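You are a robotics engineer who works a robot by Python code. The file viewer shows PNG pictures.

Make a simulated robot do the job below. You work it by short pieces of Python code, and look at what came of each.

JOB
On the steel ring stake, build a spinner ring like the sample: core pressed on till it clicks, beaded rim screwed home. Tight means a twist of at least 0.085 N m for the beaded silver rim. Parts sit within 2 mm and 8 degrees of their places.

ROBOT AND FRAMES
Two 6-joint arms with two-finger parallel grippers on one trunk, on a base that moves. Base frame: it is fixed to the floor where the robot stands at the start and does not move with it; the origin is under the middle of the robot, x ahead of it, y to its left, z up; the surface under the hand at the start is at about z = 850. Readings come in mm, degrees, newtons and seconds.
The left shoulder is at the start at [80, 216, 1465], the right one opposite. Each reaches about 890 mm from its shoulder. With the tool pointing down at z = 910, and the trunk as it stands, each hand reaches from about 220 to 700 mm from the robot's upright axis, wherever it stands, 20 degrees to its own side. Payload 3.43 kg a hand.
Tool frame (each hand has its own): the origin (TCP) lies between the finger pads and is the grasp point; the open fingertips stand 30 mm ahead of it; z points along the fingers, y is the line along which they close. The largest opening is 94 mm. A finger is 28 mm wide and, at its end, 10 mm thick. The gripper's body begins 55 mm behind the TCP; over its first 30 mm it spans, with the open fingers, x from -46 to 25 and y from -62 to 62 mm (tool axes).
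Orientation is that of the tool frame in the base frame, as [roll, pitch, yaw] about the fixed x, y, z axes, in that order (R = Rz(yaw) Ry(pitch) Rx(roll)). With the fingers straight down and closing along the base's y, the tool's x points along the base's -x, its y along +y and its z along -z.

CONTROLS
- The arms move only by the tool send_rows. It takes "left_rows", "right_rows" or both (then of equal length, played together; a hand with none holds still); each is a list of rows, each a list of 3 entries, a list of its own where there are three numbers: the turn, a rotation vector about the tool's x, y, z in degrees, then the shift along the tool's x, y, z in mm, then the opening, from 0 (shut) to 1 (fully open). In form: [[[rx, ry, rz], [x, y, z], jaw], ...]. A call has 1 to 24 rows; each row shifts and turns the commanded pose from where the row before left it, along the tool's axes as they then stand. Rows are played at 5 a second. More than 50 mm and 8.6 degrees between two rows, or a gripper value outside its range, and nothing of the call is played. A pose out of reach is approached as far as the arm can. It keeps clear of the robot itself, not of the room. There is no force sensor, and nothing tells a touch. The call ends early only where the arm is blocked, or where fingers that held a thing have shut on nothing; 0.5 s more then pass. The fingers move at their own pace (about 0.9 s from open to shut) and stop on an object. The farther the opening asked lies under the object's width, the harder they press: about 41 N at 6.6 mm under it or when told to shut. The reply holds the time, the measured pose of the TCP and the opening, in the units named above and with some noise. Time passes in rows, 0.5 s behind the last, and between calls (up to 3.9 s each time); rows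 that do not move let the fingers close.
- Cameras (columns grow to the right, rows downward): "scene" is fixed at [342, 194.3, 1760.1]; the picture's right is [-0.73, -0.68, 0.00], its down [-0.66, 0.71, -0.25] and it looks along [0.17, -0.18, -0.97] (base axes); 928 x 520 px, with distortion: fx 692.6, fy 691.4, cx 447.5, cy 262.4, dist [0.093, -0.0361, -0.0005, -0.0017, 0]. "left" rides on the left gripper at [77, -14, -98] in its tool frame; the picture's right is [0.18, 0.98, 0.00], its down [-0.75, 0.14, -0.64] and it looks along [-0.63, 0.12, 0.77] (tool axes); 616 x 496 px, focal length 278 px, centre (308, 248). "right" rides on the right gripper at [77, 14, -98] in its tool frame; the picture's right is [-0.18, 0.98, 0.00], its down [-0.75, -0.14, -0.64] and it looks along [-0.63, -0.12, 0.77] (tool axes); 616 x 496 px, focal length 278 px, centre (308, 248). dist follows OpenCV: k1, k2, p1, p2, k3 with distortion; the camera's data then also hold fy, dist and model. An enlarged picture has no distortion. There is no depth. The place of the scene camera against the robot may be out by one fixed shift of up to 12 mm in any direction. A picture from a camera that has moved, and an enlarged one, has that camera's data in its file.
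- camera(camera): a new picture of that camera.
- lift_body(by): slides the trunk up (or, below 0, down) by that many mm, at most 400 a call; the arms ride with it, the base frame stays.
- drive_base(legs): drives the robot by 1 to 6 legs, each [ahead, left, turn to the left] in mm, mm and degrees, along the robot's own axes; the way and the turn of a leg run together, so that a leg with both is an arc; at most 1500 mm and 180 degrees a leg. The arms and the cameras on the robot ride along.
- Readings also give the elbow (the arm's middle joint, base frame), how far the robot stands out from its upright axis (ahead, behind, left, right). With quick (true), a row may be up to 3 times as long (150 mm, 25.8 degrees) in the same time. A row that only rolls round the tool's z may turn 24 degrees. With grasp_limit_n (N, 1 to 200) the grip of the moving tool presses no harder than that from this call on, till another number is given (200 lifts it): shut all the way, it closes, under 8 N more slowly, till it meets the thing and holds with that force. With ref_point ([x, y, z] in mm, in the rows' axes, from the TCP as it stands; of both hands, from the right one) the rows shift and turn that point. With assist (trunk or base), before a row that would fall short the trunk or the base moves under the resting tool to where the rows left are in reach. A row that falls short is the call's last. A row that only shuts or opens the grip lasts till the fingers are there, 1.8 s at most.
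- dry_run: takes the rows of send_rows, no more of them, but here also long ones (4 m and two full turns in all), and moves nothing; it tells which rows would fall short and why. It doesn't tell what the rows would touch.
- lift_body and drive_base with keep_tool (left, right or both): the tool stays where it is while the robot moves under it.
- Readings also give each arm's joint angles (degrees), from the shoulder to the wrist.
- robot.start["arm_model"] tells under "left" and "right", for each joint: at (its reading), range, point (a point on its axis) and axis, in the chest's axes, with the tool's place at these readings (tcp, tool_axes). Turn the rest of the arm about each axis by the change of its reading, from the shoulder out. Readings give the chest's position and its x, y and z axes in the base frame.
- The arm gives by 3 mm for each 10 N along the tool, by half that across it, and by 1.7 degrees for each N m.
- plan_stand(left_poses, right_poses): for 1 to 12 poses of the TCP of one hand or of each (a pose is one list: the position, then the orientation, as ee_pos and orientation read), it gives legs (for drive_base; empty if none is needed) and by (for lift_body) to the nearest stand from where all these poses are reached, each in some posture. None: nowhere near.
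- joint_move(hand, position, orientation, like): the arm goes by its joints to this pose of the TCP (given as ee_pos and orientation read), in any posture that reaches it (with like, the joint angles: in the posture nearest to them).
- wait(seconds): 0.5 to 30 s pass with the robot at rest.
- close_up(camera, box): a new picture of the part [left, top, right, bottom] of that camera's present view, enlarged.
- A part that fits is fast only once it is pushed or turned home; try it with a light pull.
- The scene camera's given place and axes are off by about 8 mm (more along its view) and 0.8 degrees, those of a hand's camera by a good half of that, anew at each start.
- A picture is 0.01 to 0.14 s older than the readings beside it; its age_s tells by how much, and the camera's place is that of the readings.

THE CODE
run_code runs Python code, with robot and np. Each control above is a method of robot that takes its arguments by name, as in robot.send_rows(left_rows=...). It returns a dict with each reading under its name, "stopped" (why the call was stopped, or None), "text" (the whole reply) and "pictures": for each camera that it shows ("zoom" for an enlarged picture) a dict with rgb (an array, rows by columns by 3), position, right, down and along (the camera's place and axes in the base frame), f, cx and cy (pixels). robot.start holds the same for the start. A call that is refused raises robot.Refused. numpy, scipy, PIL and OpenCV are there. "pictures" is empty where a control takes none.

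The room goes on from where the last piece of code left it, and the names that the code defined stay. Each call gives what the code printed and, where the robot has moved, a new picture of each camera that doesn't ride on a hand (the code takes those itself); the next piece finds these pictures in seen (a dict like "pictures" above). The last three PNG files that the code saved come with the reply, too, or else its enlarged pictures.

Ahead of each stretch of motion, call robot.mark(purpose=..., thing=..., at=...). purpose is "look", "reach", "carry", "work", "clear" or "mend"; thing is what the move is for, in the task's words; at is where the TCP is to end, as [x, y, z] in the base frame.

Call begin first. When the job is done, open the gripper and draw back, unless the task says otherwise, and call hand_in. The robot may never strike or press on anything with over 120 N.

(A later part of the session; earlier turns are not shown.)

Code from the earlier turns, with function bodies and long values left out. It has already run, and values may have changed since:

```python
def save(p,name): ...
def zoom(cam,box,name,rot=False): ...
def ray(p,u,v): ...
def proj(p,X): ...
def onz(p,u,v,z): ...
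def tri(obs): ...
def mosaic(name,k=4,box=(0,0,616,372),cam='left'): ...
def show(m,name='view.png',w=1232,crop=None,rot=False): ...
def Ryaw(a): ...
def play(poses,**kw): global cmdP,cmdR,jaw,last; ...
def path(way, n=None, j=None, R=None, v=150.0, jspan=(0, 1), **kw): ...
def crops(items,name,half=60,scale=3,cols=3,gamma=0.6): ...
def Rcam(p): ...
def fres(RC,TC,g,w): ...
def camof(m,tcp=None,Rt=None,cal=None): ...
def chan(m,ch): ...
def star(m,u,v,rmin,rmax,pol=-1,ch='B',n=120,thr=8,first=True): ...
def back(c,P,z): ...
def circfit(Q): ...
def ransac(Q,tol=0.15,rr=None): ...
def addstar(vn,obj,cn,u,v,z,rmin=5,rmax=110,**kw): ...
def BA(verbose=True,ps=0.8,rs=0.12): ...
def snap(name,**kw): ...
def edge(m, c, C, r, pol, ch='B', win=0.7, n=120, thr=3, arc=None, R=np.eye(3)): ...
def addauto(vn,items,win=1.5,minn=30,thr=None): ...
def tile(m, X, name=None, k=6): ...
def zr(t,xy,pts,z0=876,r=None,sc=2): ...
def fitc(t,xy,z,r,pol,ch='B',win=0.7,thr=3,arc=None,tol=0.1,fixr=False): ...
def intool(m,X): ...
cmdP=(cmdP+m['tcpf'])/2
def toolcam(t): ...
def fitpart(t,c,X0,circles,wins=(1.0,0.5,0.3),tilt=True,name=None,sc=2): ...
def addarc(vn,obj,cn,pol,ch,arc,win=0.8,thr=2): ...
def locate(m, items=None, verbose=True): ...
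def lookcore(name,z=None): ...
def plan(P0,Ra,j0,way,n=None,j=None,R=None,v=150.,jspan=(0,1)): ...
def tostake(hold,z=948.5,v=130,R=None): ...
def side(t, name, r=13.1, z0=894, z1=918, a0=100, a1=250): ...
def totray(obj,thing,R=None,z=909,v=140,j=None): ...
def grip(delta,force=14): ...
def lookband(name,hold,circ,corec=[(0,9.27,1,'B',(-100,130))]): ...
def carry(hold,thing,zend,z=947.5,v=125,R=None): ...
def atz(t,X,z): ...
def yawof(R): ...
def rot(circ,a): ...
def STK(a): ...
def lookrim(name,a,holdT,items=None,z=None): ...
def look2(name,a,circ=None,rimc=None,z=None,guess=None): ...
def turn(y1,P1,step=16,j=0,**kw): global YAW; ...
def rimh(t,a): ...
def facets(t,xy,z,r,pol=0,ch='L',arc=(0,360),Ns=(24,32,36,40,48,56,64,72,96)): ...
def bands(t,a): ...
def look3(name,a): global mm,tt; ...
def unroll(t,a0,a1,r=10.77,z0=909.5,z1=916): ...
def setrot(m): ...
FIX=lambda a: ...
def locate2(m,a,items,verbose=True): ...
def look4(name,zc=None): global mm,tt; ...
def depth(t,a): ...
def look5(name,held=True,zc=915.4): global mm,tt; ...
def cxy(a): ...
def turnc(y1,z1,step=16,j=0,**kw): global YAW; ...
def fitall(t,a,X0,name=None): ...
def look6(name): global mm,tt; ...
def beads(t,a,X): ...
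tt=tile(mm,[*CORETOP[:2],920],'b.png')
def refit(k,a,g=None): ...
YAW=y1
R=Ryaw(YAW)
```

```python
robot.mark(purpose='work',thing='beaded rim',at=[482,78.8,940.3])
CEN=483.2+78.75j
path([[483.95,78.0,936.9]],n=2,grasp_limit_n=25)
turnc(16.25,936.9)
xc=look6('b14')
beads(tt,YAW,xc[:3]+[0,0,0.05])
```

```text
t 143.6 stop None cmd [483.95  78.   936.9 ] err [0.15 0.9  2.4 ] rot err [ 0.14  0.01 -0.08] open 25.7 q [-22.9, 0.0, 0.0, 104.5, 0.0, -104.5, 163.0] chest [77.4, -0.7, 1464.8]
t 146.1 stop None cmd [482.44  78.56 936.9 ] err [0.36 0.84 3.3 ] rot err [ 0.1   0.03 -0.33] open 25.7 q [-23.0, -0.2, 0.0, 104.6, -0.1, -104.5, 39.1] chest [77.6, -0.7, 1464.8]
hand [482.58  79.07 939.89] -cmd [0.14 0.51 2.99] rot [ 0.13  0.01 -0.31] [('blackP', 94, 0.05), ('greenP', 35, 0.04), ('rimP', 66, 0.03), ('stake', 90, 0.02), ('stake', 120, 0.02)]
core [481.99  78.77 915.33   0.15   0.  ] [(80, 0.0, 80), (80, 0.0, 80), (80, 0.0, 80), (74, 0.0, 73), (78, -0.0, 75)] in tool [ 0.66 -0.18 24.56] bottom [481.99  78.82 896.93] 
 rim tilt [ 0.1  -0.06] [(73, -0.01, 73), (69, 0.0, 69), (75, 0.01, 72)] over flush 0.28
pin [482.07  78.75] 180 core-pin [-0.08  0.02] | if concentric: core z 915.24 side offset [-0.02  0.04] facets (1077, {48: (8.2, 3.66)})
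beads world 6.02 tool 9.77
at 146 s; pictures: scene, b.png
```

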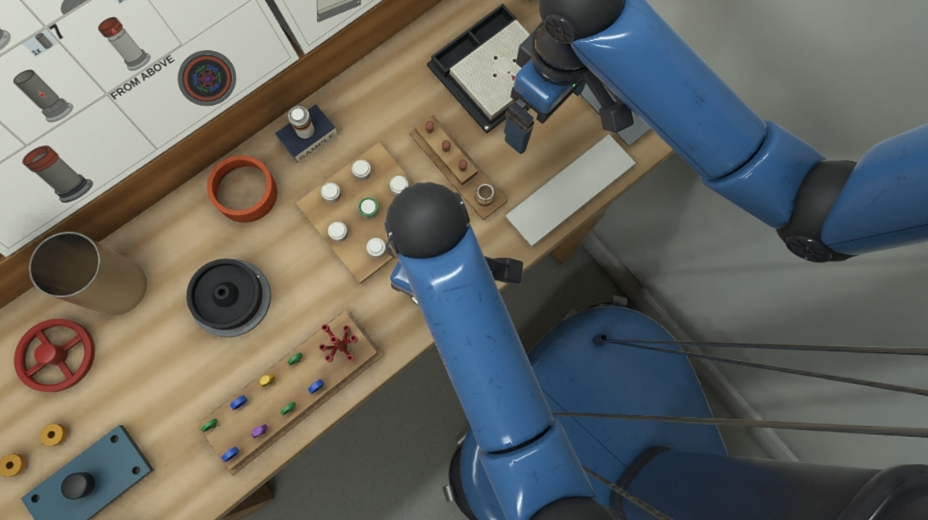

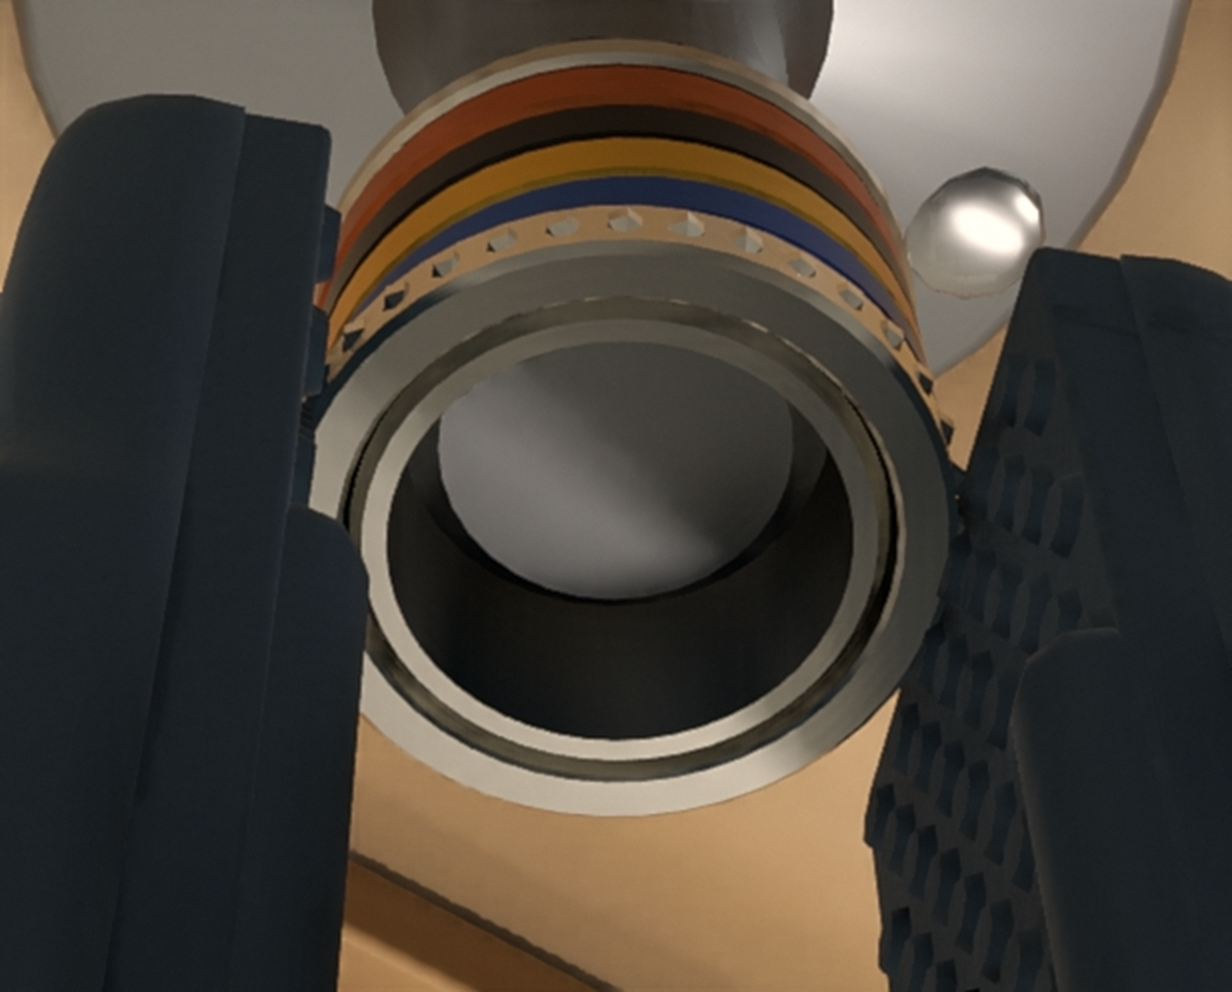

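```python
robot.mark(purpose='work',thing='beaded rim',at=[482.5,79,939.9])
ECC=0.29-0.1j;CEN=complex(*cmdP[:2])+np.exp(1j*np.radians(YAW))*ECC;HC=np.array([0.66,-0.18,24.4])
play([(cmdP+[0,0,0.5],Ryaw(YAW),0),(cmdP+[0,0,1.0],Ryaw(YAW),0)],grasp_limit_n=13)
turnc(YAW-25.5,938.1,step=5)
xc=look6('b15')
beads(tt,YAW,xc[:3]+[0,0,0.05])
```

```text
t 146.7 stop None cmd [482.44  78.56 937.9 ] err [0.46 1.04 2.3 ] rot err [ 0.16  0.15 -0.23] open 25.7 q [-22.9, -0.1, 0.0, 104.5, -0.1, -104.6, 39.1] chest [77.5, -1.0, 1464.7]
t 148.4 stop None cmd [482.48  78.69 938.1 ] err [-0.08  1.21  2.1 ] rot err [ 0.1  -0.02 -0.33] open 25.7 q [-22.9, -0.3, 0.0, 104.7, -0.1, -104.5, 13.6] chest [77.8, -0.7, 1464.8]
hand [482.43  79.27 939.92] -cmd [-0.05  0.58  1.82] rot [ 0.04  0.05 -0.22] [('greenP', 71, 0.05), ('yellowP', 32, 0.08), ('coreP', 51, 0.02), ('stake', 107, 0.02), ('stake', 120, 0.02)]
core [481.8   79.19 915.34   0.06   0.03] [(80, 0.0, 80), (80, 0.0, 80), (80, 0.0, 80), (80, -0.0, 80), (78, 0.0, 75)] in tool [ 0.59 -0.2  24.58] bottom [481.79  79.21 896.94] 
 rim tilt [0.11 0.  ] [(69, -0.02, 69), (71, -0.0, 71), (76, 0.0, 75)] over flush 0.28
pin [482.1   78.82] 176 core-pin [-0.3   0.37] | if concentric: core z 914.9 side offset [-0.02  0.39] facets (1189, {48: (7.5, 4.62)})
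beads world 4.65 tool 3.9
at 148 s; pictures: scene, b.png
```

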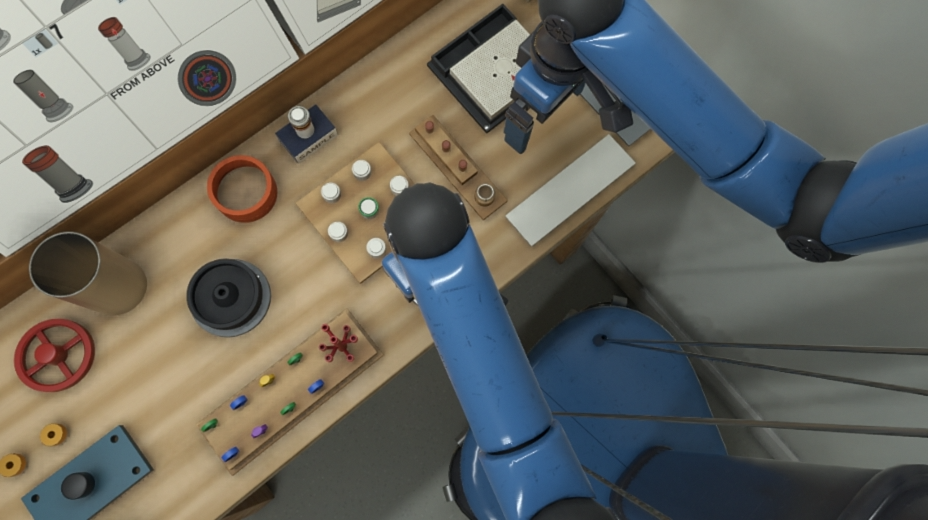

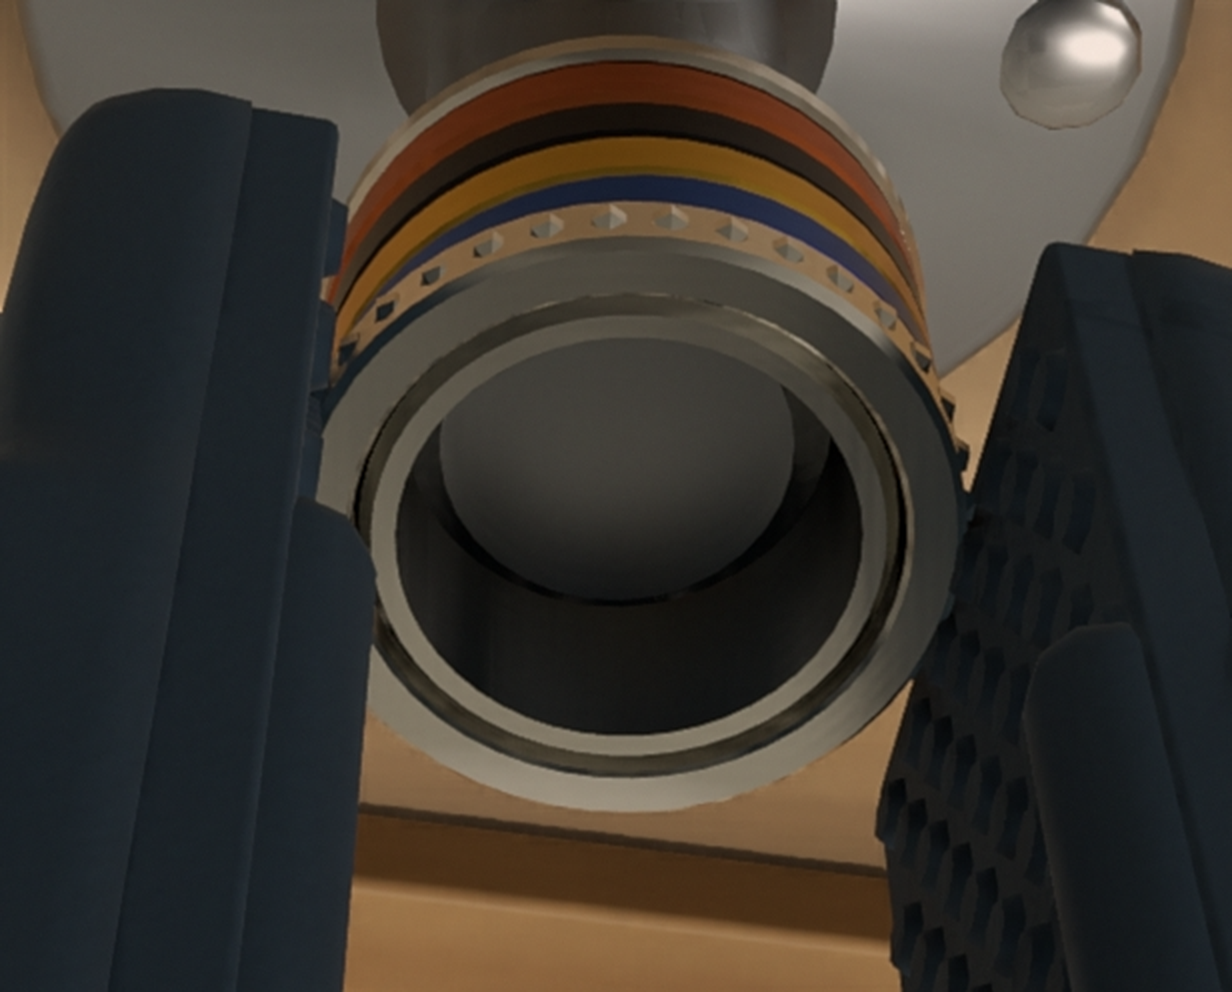

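```python
robot.mark(purpose='mend',thing='core',at=[482.6,79,942.5])
y0=YAW;y1=YAW+21.5;xy0=cmdP[:2].copy();xy1=np.array([482.70,78.78])
zs=[938.6,941,947,954,959,960,959,954,948,943.5,941.6]
e=[0,0,0,0.2,0.55,0.85,1,1,1,1,1]
play([(np.r_[xy0+(xy1-xy0)*u,z],Ryaw(y0+(y1-y0)*u),0) for u,z in zip(e,zs)],grasp_limit_n=38)
YAW=y1;HC=np.array([0.6,-0.2,24.6])
xc=look6('b16')
beads(tt,YAW,xc[:3]+[0,0,0.05])
```

```text
t 150.9 stop None cmd [482.7   78.78 941.6 ] err [-0.3   0.62  0.8 ] rot err [ 0.17  0.14 -0.23] open 25.8 q [-22.9, 0.0, 0.0, 104.9, 0.0, -105.0, 35.2] chest [78.0, -0.7, 1464.8]
hand [483.37  79.36 942.33] -cmd [0.67 0.58 0.73] rot [ 0.07  0.14 -0.12] [('blackP', 94, 0.05), ('yellowP', 36, 0.1), ('rimP', 57, 0.04), ('coreP', 26, 0.03), ('stake', 100, 0.02), ('stake', 120, 0.02)]
core [482.8   79.08 917.73   0.09   0.15] [(80, 0.0, 80), (80, 0.0, 80), (80, -0.0, 80), (80, 0.0, 80), (78, -0.0, 77)] in tool [ 0.57 -0.18 24.6 ] bottom [482.75  79.11 899.33] 
 rim tilt [0.1  0.15] [(69, -0.01, 69), (69, 0.0, 69), (76, 0.0, 74)] over flush 0.29
pin [482.08  78.77] 168 core-pin [0.72 0.32] | if concentric: core z 918.98 side offset [ 0.01 -0.01] facets (1272, {48: (5.7, 3.68)})
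beads world 6.28 tool 4.03
at 151 s; pictures: scene, b.png
```

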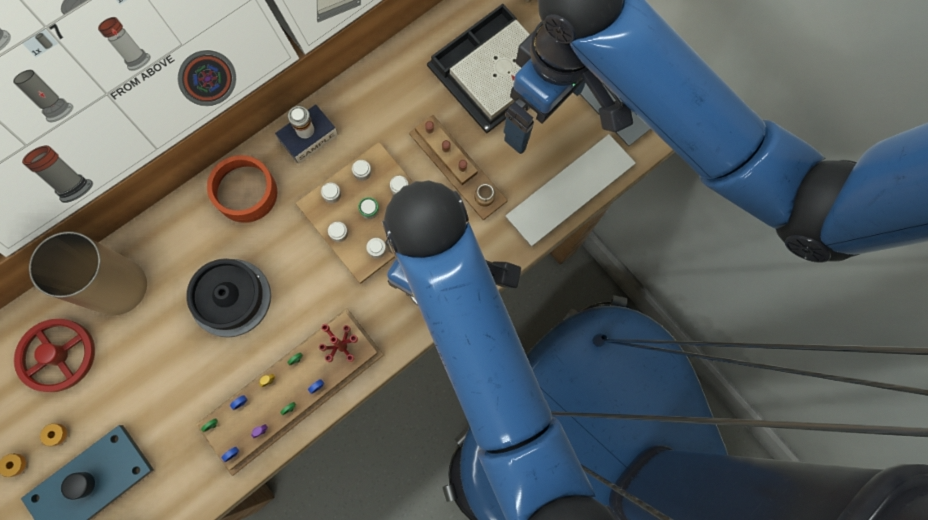

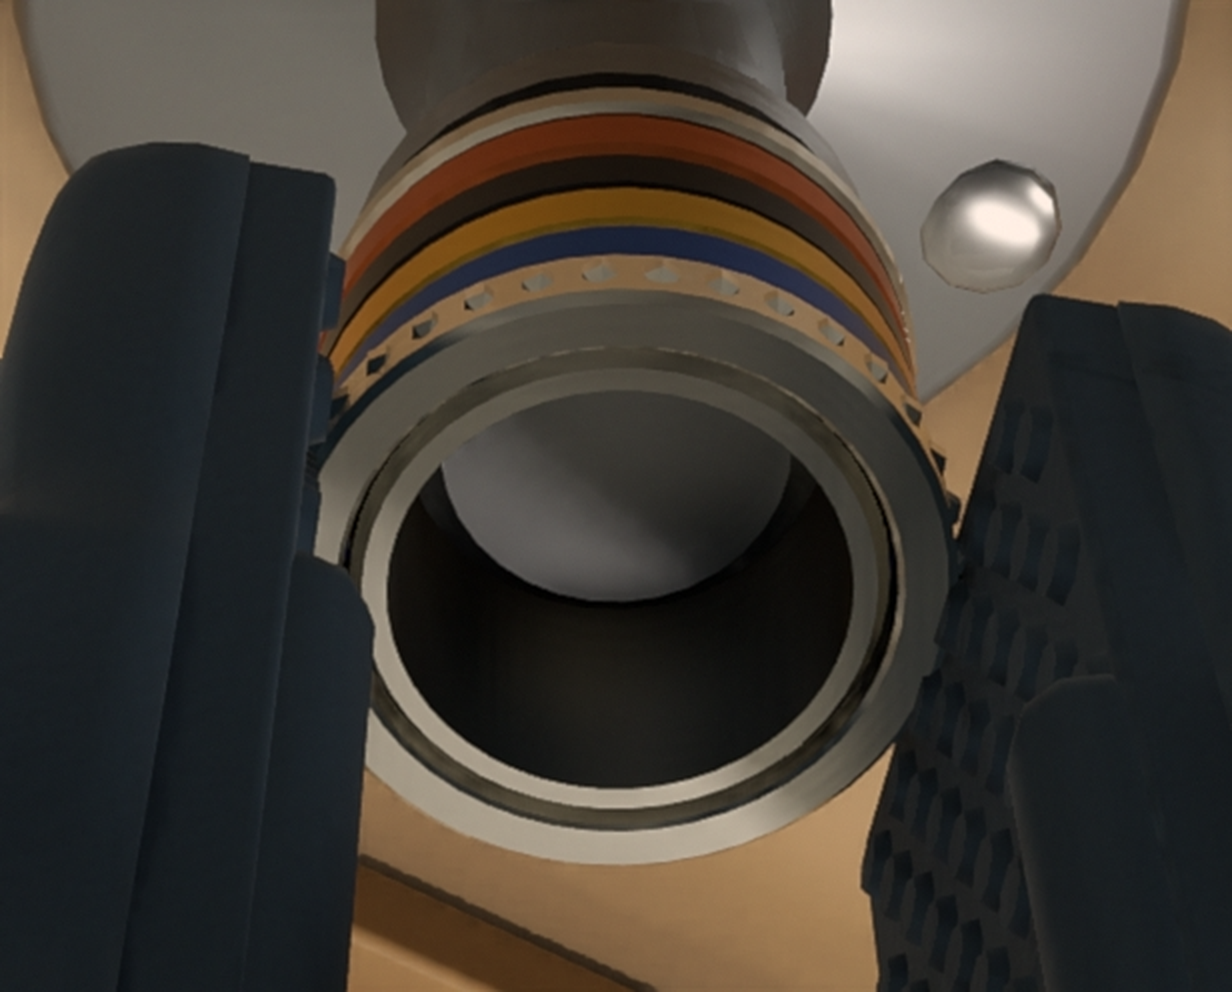

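```python
robot.mark(purpose='work',thing='core',at=[482.6,79,939.9])
path([[482.15,78.5,941.2]],n=2)
xc=look6('b17')
```

```text
t 151.5 stop None cmd [482.15  78.5  941.2 ] err [ 0.85 -0.1   2.1 ] rot err [ 0.2   0.04 -0.23] open 25.8 q [-23.0, -0.1, 0.0, 105.1, -0.1, -105.1, 35.3] chest [79.5, 0.2, 1464.6]
hand [482.99  78.74 943.13] -cmd [0.84 0.24 1.93] rot [ 0.06  0.06 -0.13] [('blackP', 97, 0.05), ('yellowP', 42, 0.1), ('rimP', 57, 0.04), ('stake', 96, 0.02), ('stake', 120, 0.02)]
core [482.44  78.46 918.54   0.08   0.07] [(80, 0.0, 80), (80, 0.0, 80), (80, -0.0, 80), (77, 0.0, 77), (79, 0.0, 77)] in tool [ 0.57 -0.18 24.6 ] bottom [482.42  78.49 900.14] 
 rim tilt [0.11 0.1 ] [(67, -0.01, 67), (70, 0.0, 69), (77, 0.01, 76)] over flush 0.28
pin [482.08  78.76] 168 core-pin [ 0.36 -0.3 ] | if concentric: core z 918.87 side offset [ 0.18 -0.38] facets (1298, {48: (7.1, 3.86)})
at 151 s; pictures: scene, b.png
```

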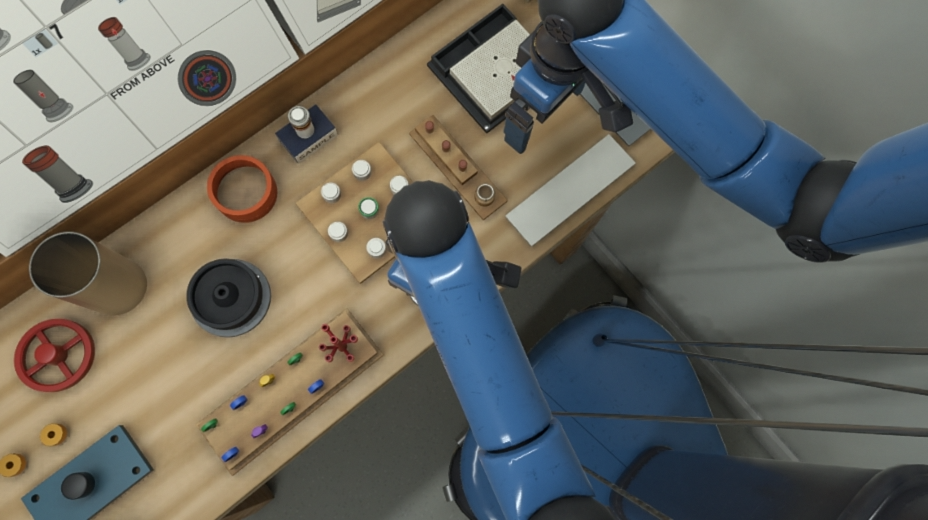

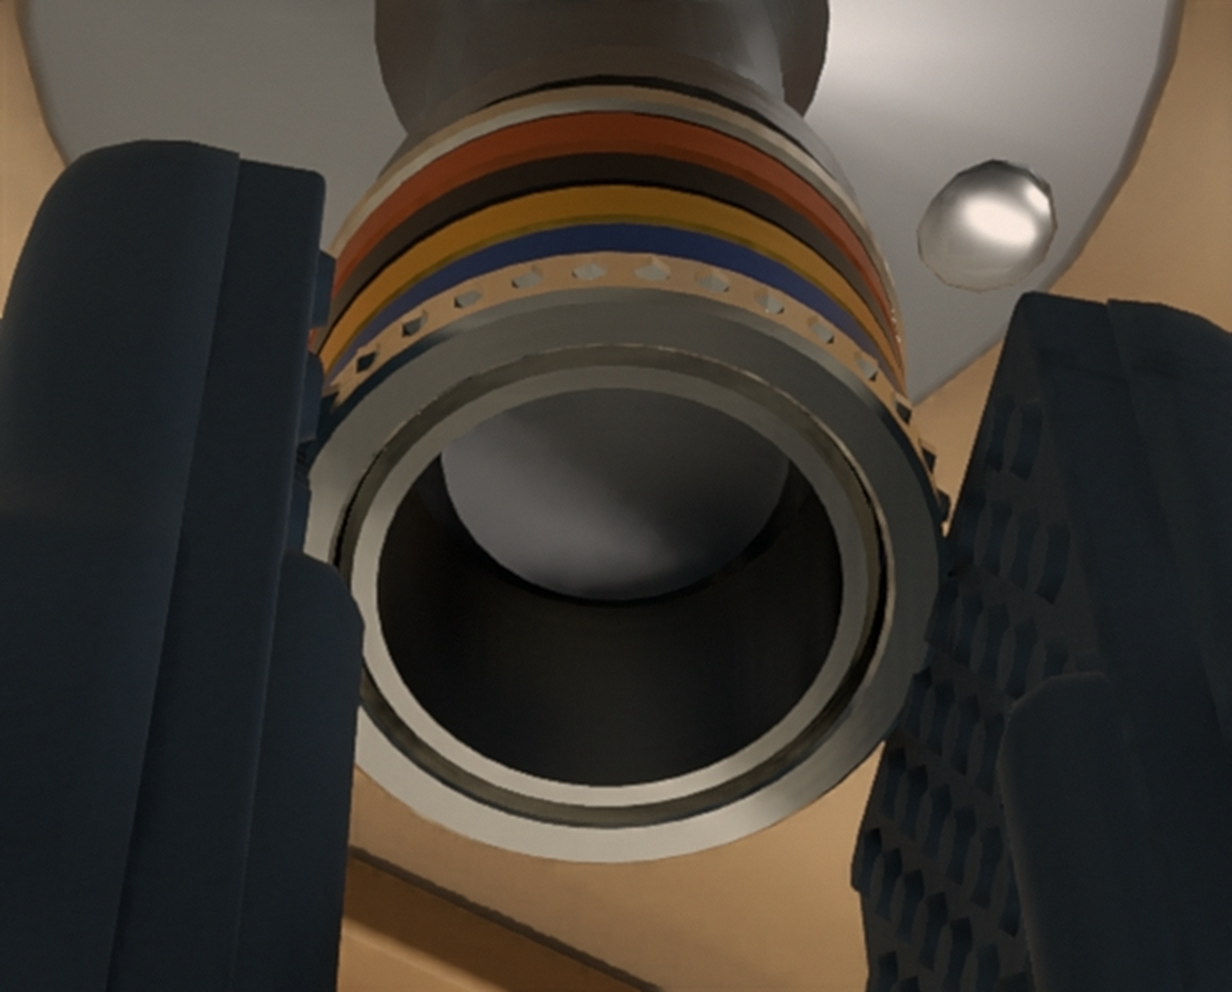

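```python
path([[482.05,78.62,936.6]],n=4)
xc=look6('b18')
beads(tt,YAW,xc[:3]+[0,0,0.05])
```

```text
t 152.3 stop None cmd [482.05  78.62 936.6 ] err [ 0.35 -0.22  4.  ] rot err [ 0.02 -0.1  -0.13] open 25.8 q [-23.0, -0.2, 0.0, 104.6, -0.1, -104.4, 35.3] chest [78.3, -0.9, 1465.3]
hand [482.57  79.08 940.06] -cmd [0.52 0.46 3.46] rot [ 0.08 -0.01 -0.13] [('blackP', 98, 0.05), ('yellowP', 28, 0.08), ('rimP', 61, 0.03), ('coreP', 26, 0.03), ('stake', 97, 0.02), ('stake', 120, 0.02)]
core [482.08  78.82 915.3    0.12   0.04] [(80, 0.0, 80), (80, 0.0, 80), (80, -0.0, 80), (80, 0.0, 80), (77, -0.0, 74)] in tool [ 0.55 -0.18 24.76] bottom [482.06  78.86 896.9 ] 
 rim tilt [ 0.1  -0.06] [(69, -0.0, 68), (69, -0.0, 69), (76, 0.01, 75)] over flush 0.27
pin [482.07  78.79] 180 core-pin [0.   0.03] | if concentric: core z 915.32 side offset [-0.01  0.02] facets (1118, {48: (6.7, 3.84)})
beads world 6.27 tool 4.02
at 152 s; pictures: scene, b.png
```

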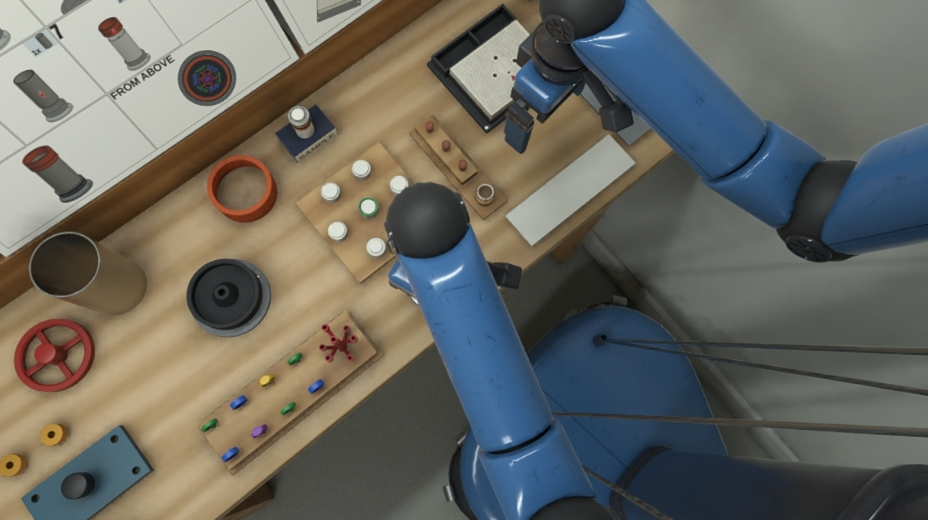

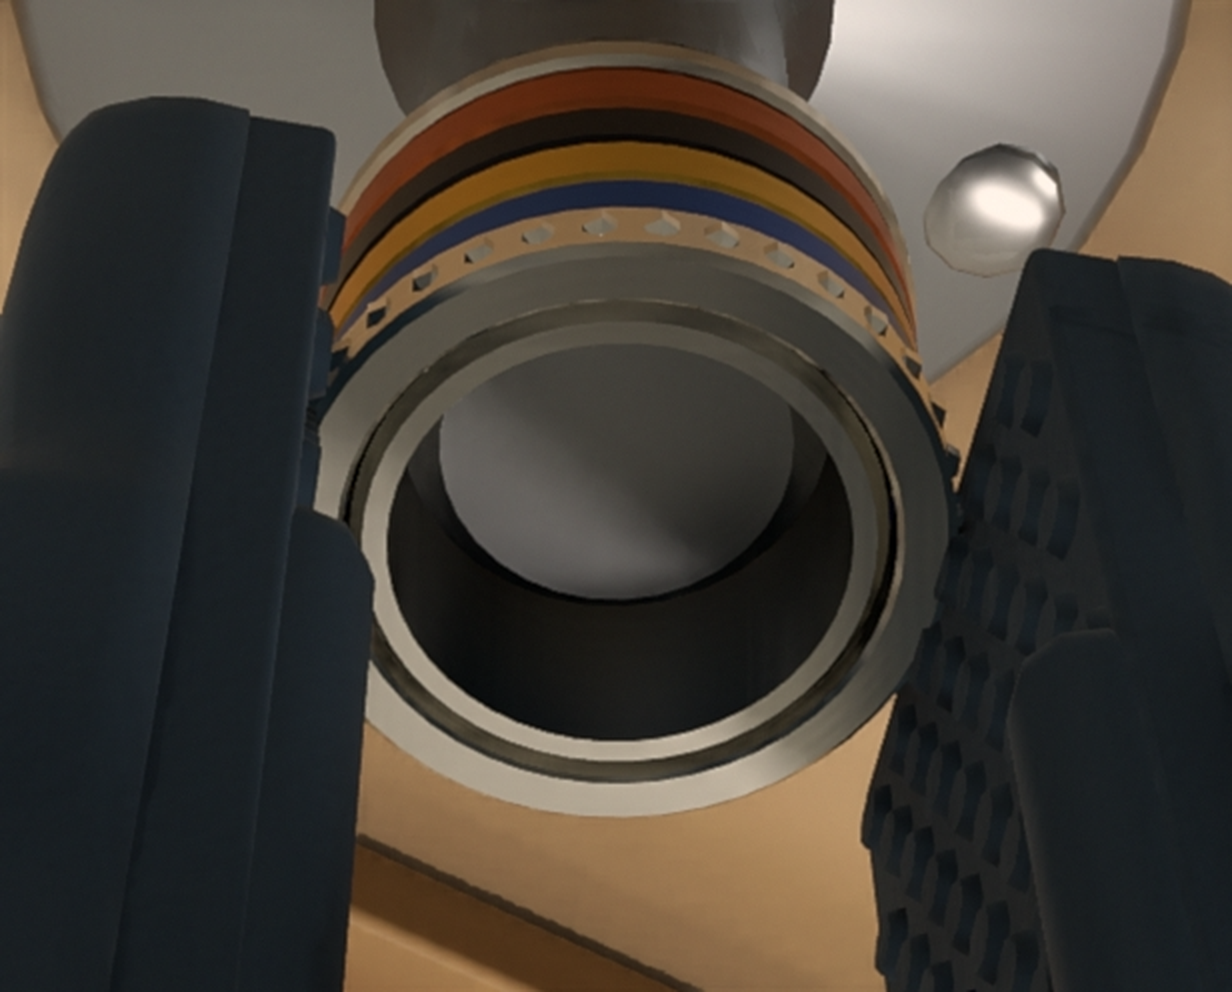

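```python
robot.mark(purpose='work',thing='core',at=[482.6,79,939.9])
path([[482.05,78.62,931.8]],n=4)
xc=look6('b19')
beads(tt,YAW,xc[:3]+[0,0,0.05])
```

```text
t 153.3 stop None cmd [482.05  78.62 931.8 ] err [ 0.25 -0.22  8.8 ] rot err [-0.05 -0.22 -0.13] open 25.8 q [-22.9, -0.2, 0.0, 104.6, -0.1, -104.3, 35.3] chest [77.4, -0.2, 1464.5]
hand [482.52  79.13 939.99] -cmd [0.47 0.51 8.19] rot [ 0.02 -0.15 -0.13] [('blackP', 97, 0.05), ('yellowP', 27, 0.09), ('rimP', 64, 0.03), ('coreP', 26, 0.03), ('stake', 95, 0.02), ('stake', 120, 0.02)]
core [482.09  78.85 915.26   0.07   0.02] [(80, 0.0, 80), (80, 0.0, 80), (80, -0.0, 80), (80, 0.0, 79), (77, -0.0, 74)] in tool [ 0.55 -0.18 24.73] bottom [482.08  78.87 896.86] 
 rim tilt [ 0.04 -0.16] [(69, -0.01, 68), (69, 0.0, 69), (77, 0.0, 77)] over flush 0.25
pin [482.08  78.81] 180 core-pin [0.01 0.04] | if concentric: core z 915.3 side offset [-0.01  0.03] facets (1124, {48: (6.2, 3.8)})
beads world 6.24 tool 3.99
at 153 s; pictures: scene, b.png
```

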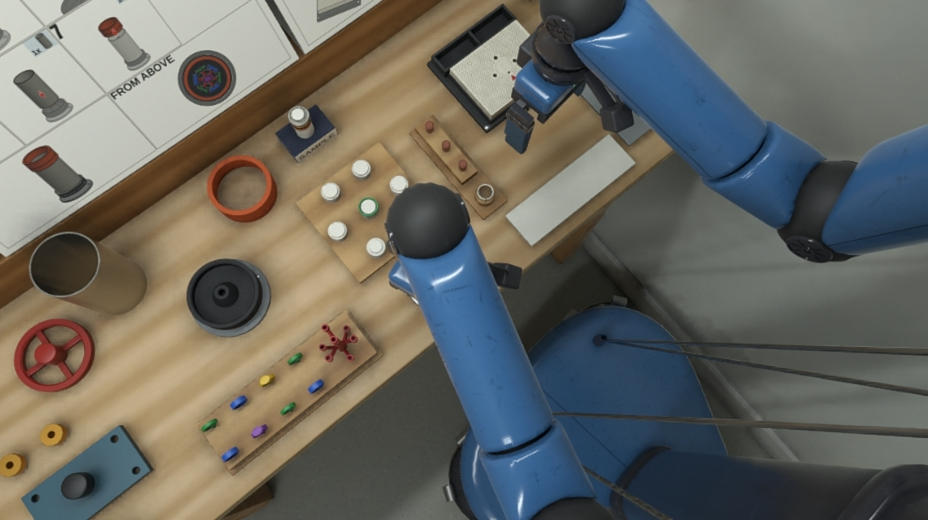

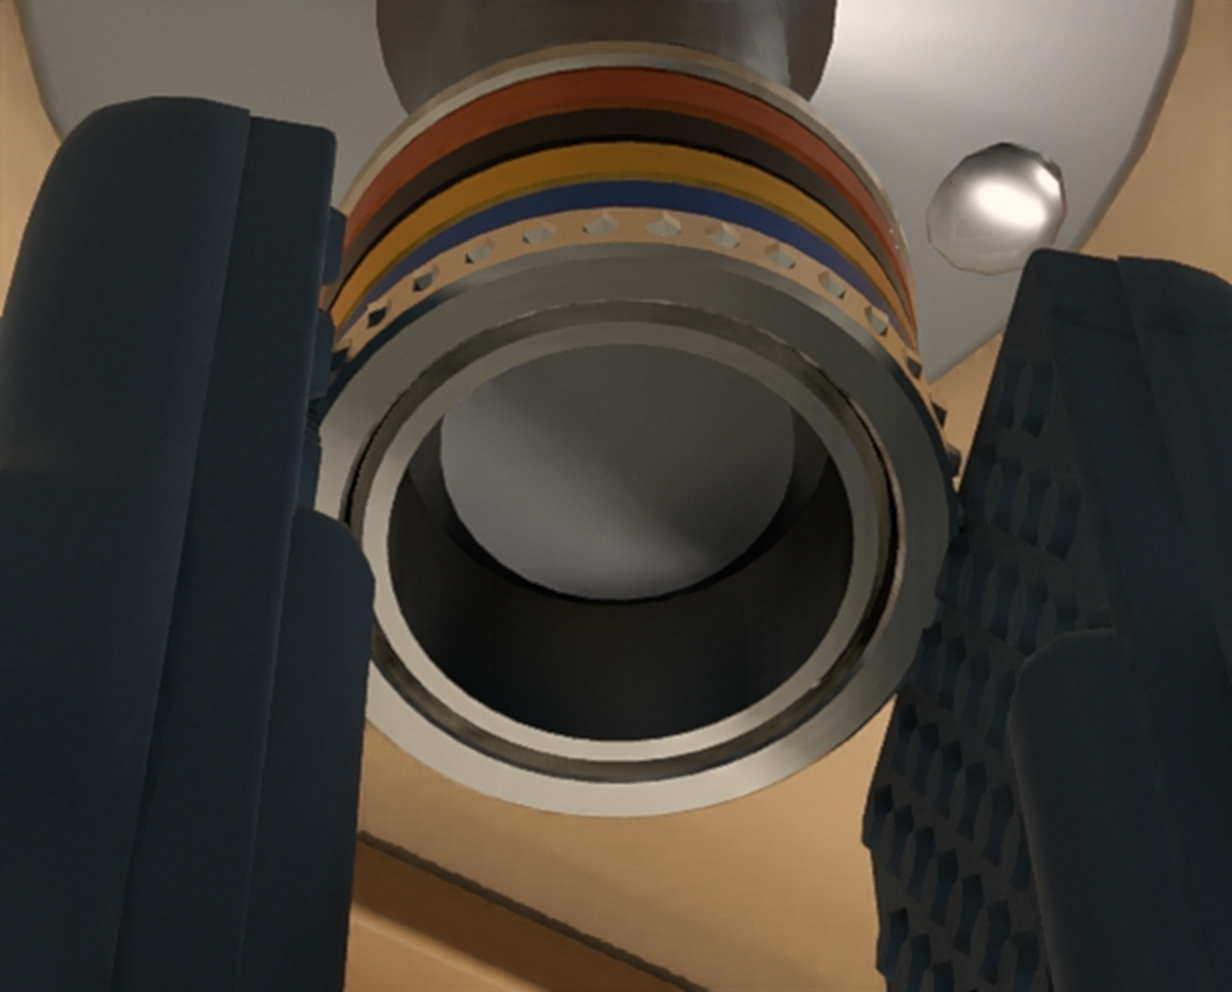

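```python
robot.mark(purpose='work',thing='core',at=[482.6,79,942])
R=Ryaw(YAW);x,y=cmdP[:2]
play([(np.array([x,y,933.2]),R,0),(np.array([x,y,935]),R,0),(np.array([x,y,936]),R,0),(np.array([x,y,936]),R,0.33),(np.array([x,y,938.5]),R,0.33),(np.array([x,y,940.6]),R,0.33),(np.array([x,y,941.2]),R,0.33)])
HC=None
xc=look6('b20')
beads(tt,YAW,xc[:3]+[0,0,0.05])
```

```text
t 155.3 stop None cmd [482.05  78.62 941.2 ] err [-0.65  0.58  0.2 ] rot err [ 0.02 -0.1  -0.13] open 30.4 q [-23.1, -0.3, 0.0, 105.1, -0.2, -104.8, 35.4] chest [77.9, 0.1, 1464.6]
hand [482.21  78.82 941.79] -cmd [0.16 0.2  0.59] rot [ 0.13 -0.02 -0.11] [('blackP', 91, 0.05), ('yellowP', 65, 0.07), ('rimP', 40, 0.05), ('coreP', 44, 0.03), ('stake', 87, 0.02), ('stake', 120, 0.02)]
core [481.94  78.99 916.51   0.11   0.07] [(80, 0.0, 80), (80, -0.0, 80), (80, -0.0, 80), (73, -0.0, 73), (73, 0.0, 69)] in tool [ 0.25  0.17 25.28] bottom [481.91  79.02 898.11] 
 rim tilt [0.06 0.03] [(71, -0.0, 71), (70, 0.0, 70), (78, 0.0, 77)] over flush 0.28
pin [482.1   78.78] 176 core-pin [-0.16  0.21] | if concentric: core z 916.42 side offset [-0.11  0.23] facets (1263, {48: (7.4, 3.84)})
beads world 6.36 tool 4.11
at 155 s; pictures: scene, b.png
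```

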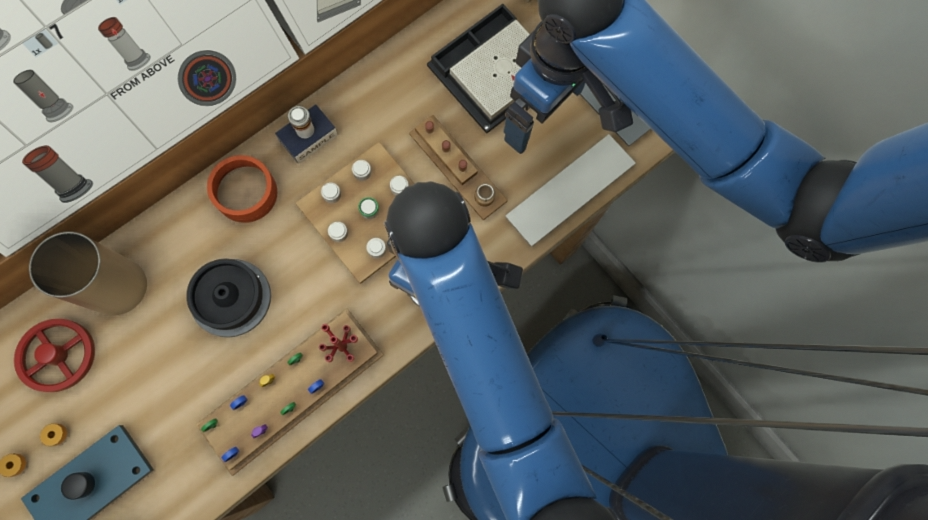

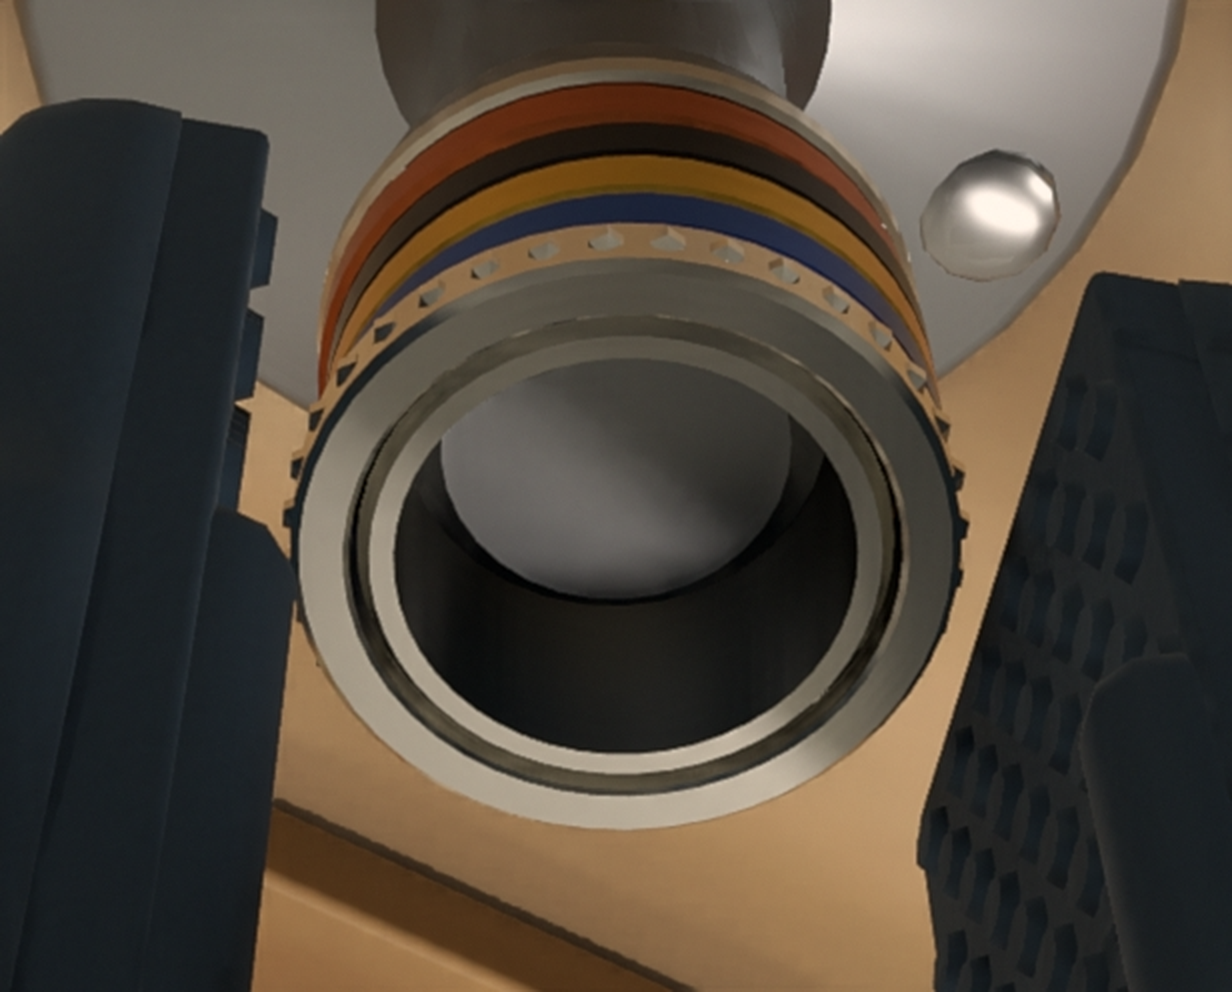

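```python
HC=np.array([0.25,0.17,25.28])
xc=look6('b21')
for k,a,g in [('h6',0,[482.1,78.8,916.8]),('p46',140,[482.2,78.7,916.8]),('p50',140,[482.4,79.1,916.3]),('p54',140,[482.2,78.7,916.5]),('p49',140,[482.2,78.8,916.7]),('p53',140,[482.1,78.6,916.6]),('p62',140,[482.1,78.7,916.5])]:
    try: refit(k,a,np.array(g))
    except Exception as e: print(k,e)
```

```text
hand [482.2   78.82 941.79] -cmd [0.15 0.2  0.59] rot [ 0.14 -0.03 -0.11] [('blackP', 92, 0.05), ('yellowP', 67, 0.08), ('rimP', 43, 0.05), ('coreP', 44, 0.03), ('stake', 87, 0.02), ('stake', 120, 0.02)]
core [481.93  78.99 916.51   0.11   0.07] [(80, 0.0, 80), (80, -0.0, 80), (80, -0.0, 80), (74, -0.0, 74), (73, 0.0, 69)] in tool [ 0.25  0.17 25.28] bottom [481.91  79.02 898.11] 
 rim tilt [0.07 0.05] [(70, -0.0, 70), (71, 0.0, 71), (78, 0.0, 77)] over flush 0.28
pin [482.09  78.78] 176 core-pin [-0.16  0.21] | if concentric: core z 916.42 side offset [-0.11  0.23] facets (1265, {48: (7.1, 3.84)})
h6 cam [ 410.8   65.1 1034.9] core [479.62  79.06 918.44  -1.96  -6.37] c-p [-1.8   0.68] zc 915.74 side [-0.2  1. ] {48: (13.9, 5.9)} 54.15
p46 cam [ 545.6   45.2 1033.2] core [482.69  78.42 917.74   0.11   0.09] c-p [ 0.5  -0.32] zc 916.78 side [-0.02 -0.04] {48: (6.1, 7.28)} 2.0
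p50 cam [ 545.2   46.  1030.1] core [482.21  79.22 916.78  -0.16   0.47] c-p [0.07 0.42] zc 916.99 side [0.19 0.36] {48: (8.0, 6.85)} 2.01
p54 cam [ 545.3   45.2 1029.7] core [482.2   78.68 916.52  -0.03   0.35] c-p [ 0.06 -0.05] zc 916.41 side [-0.01 -0.01] {48: (6.9, 6.87)} 2.01
p49 cam [ 545.1   46.  1030.8] core [484.8   77.28 922.25   2.79  -1.56] c-p [ 2.66 -1.51] zc 917.36 side [-0.05 -0.1 ] {48: (6.6, 6.87)} 0.97
p53 cam [ 544.6   45.8 1030. ] core [482.88  78.56 917.97   1.27   3.3 ] c-p [ 0.74 -0.19] zc 916.78 side [0.09 0.16] {48: (7.4, 6.88)} -0.8
p62 cam [ 545.4   45.6 1032.5] core [482.    78.82 916.87  -1.2   -1.03] c-p [-0.19 -0.  ] zc 917.14 side [-0.04 -0.08] {48: (7.0, 0.72)} 1.37
at 155 s; pictures: b.png
```

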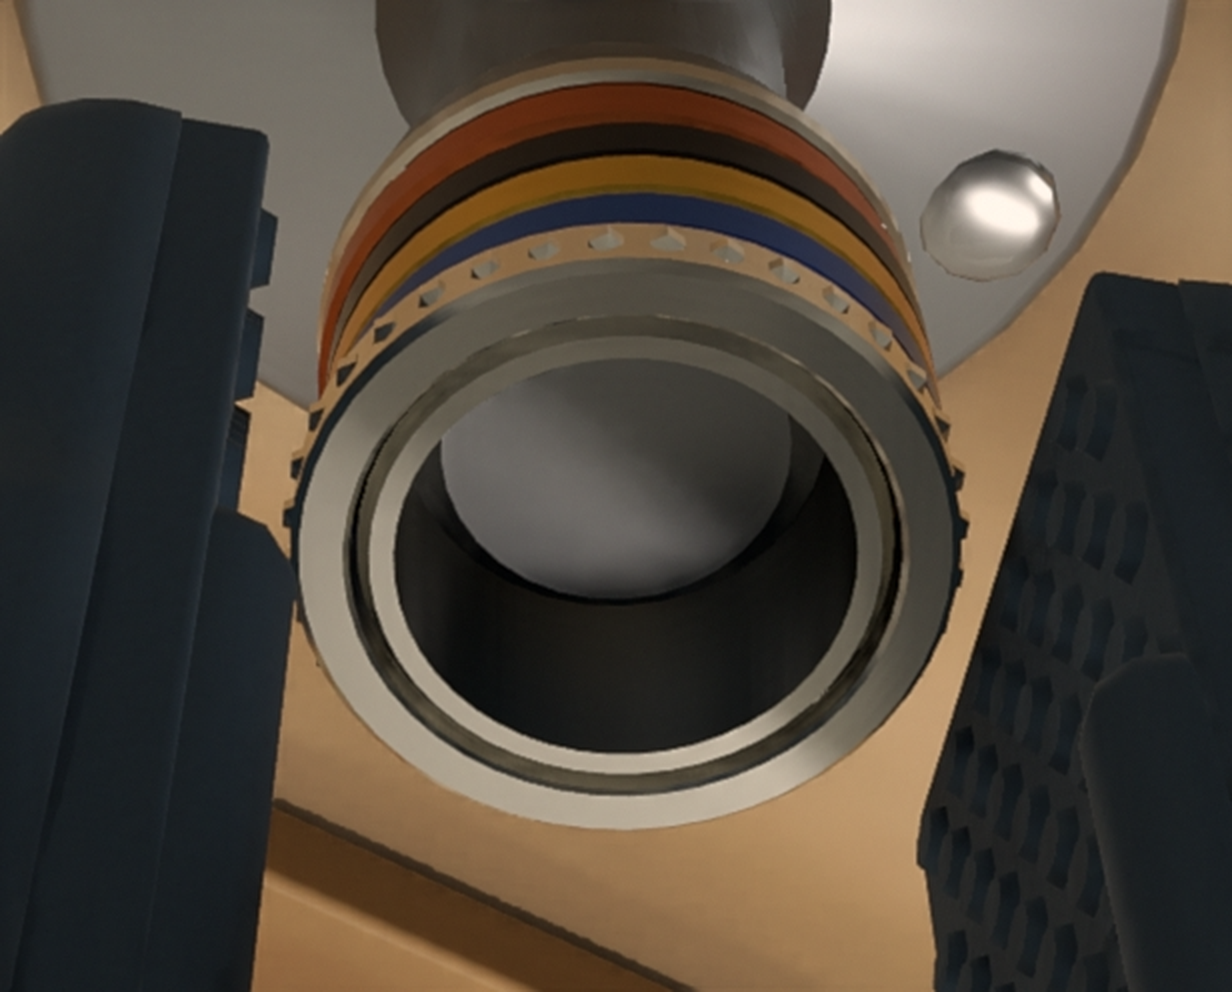

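```python
robot.mark(purpose='mend',thing='core',at=[482.4,78.9,945.6])
R=Ryaw(YAW);x,y=482.1,78.6
play([(np.array([x,y,944]),R,0.33),(np.array([x,y,948]),R,0.33),(np.array([x,y,949.5]),R,0.33),(np.array([x,y,949.5]),R,0.16),(np.array([x,y,948.3]),R,0.16),(np.array([x,y,947.2]),R,0.16)])
HC=np.array([0.3,0.1,31.3])
xc=look6('b22')
```

```text
t 157.5 stop None cmd [482.1  78.6 947.2] err [-0.5 -0.2  0.6] rot err [ 0.02 -0.1  -0.13] open 14.7 q [-23.1, -0.1, 0.0, 106.0, -0.2, -105.9, 35.4] chest [78.1, 0.1, 1464.6]
hand [482.67  78.66 948.08] -cmd [0.57 0.06 0.88] rot [ 0.14 -0.04 -0.12] [('blackP', 95, 0.05), ('greenP', 76, 0.06), ('orangeP', 35, 0.04), ('rimP', 69, 0.04), ('stake', 115, 0.02), ('stake', 120, 0.02)]
core [481.9   78.99 916.5    0.08   0.03] [(3, -0.04, 2), (67, 0.0, 66), (56, -0.0, 49), (80, -0.0, 80), (74, -0.0, 72)] in tool [ 0.72  0.42 31.58] bottom [481.89  79.02 898.1 ] 
 rim tilt [0.16 0.4 ] [(51, -0.02, 50), (41, 0.0, 38), (54, 0.02, 54)] over flush 0.31
pin [482.05  78.75] 146 core-pin [-0.15  0.24] | if concentric: core z 916.43 side offset [-0.12  0.26] facets (364, {48: (6.9, 3.73)})
at 158 s; pictures: scene, b.png
```

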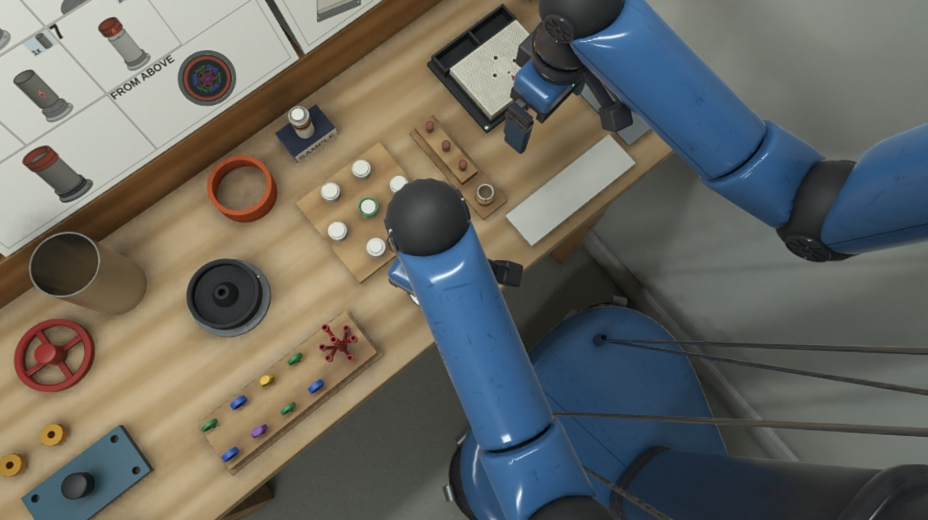

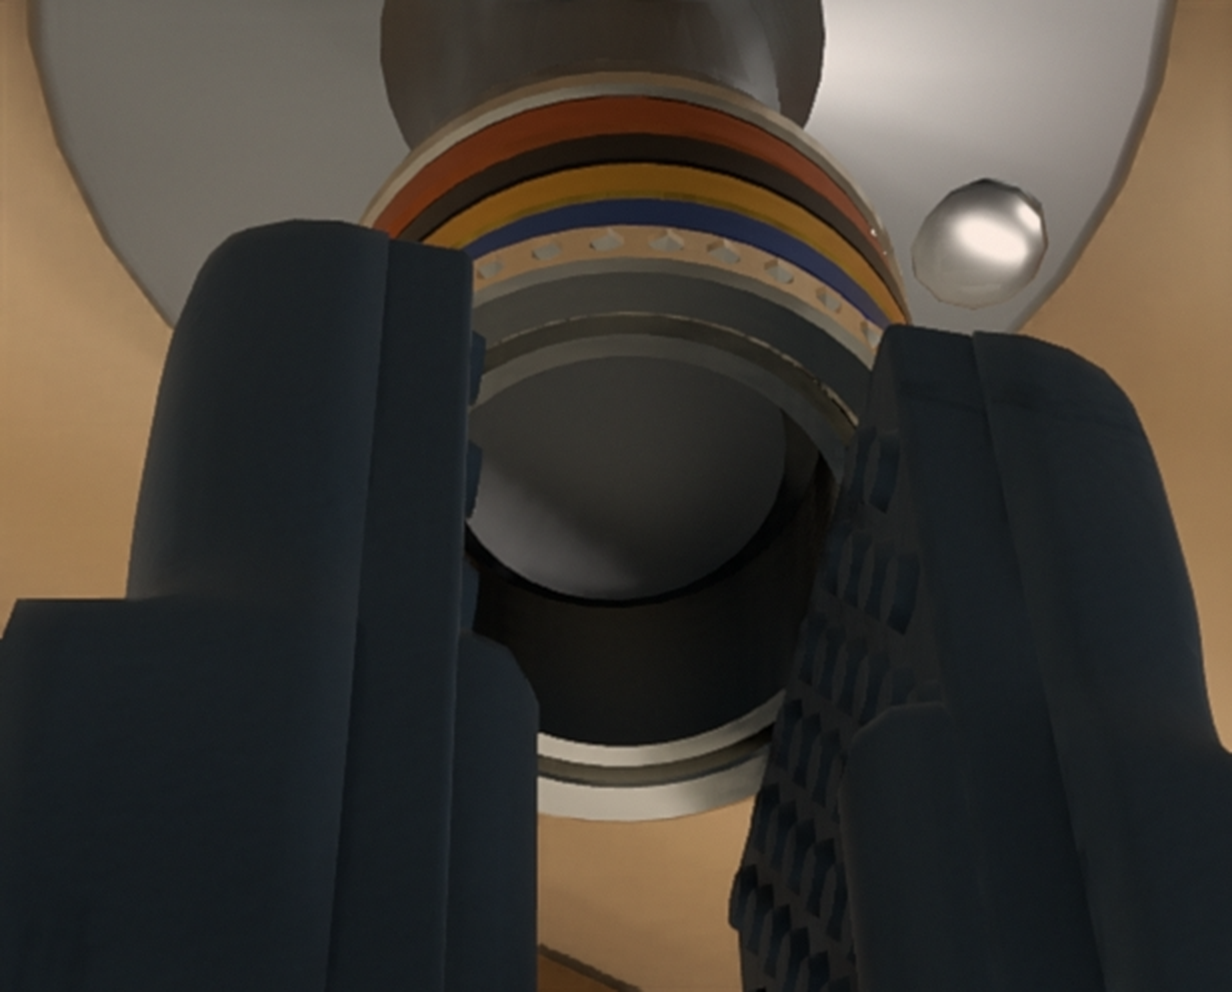

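```python
robot.mark(purpose='work',thing='core',at=[482.6,78.7,945.6])
path([[482.15,78.45,941.7]],n=4)
HC=np.array([0.6,0.3,30.3])
xc=look6('b23')
```

```text
t 158.4 stop None cmd [482.15  78.45 941.7 ] err [-0.25 -0.25  3.5 ] rot err [ 0.02 -0.1  -0.13] open 14.7 q [-23.0, -0.1, 0.0, 105.2, -0.1, -105.2, 35.4] chest [77.5, -0.9, 1464.2]
hand [482.84  78.74 944.44] -cmd [0.69 0.29 2.74] rot [ 0.15 -0.07 -0.11] [('blackP', 92, 0.05), ('greenP', 76, 0.05), ('rimP', 68, 0.04), ('stake', 115, 0.02), ('stake', 120, 0.02)]
core [481.98  79.05 915.22   0.16   0.04] [(3, -0.02, 2), (67, 0.0, 67), (44, 0.0, 37), (57, -0.0, 57), (73, 0.0, 58)] in tool [ 0.83  0.42 29.22] bottom [481.96  79.1  896.82] 
 rim tilt [0.33 0.17] [(45, -0.02, 45), (35, -0.0, 32), (53, 0.0, 53)] over flush 0.28
pin [482.09  78.78] 138 core-pin [-0.11  0.27] | if concentric: core z 915.24 side offset [-0.12  0.26] facets (333, {48: (8.0, 3.35)})
at 158 s; pictures: scene, b.png
```

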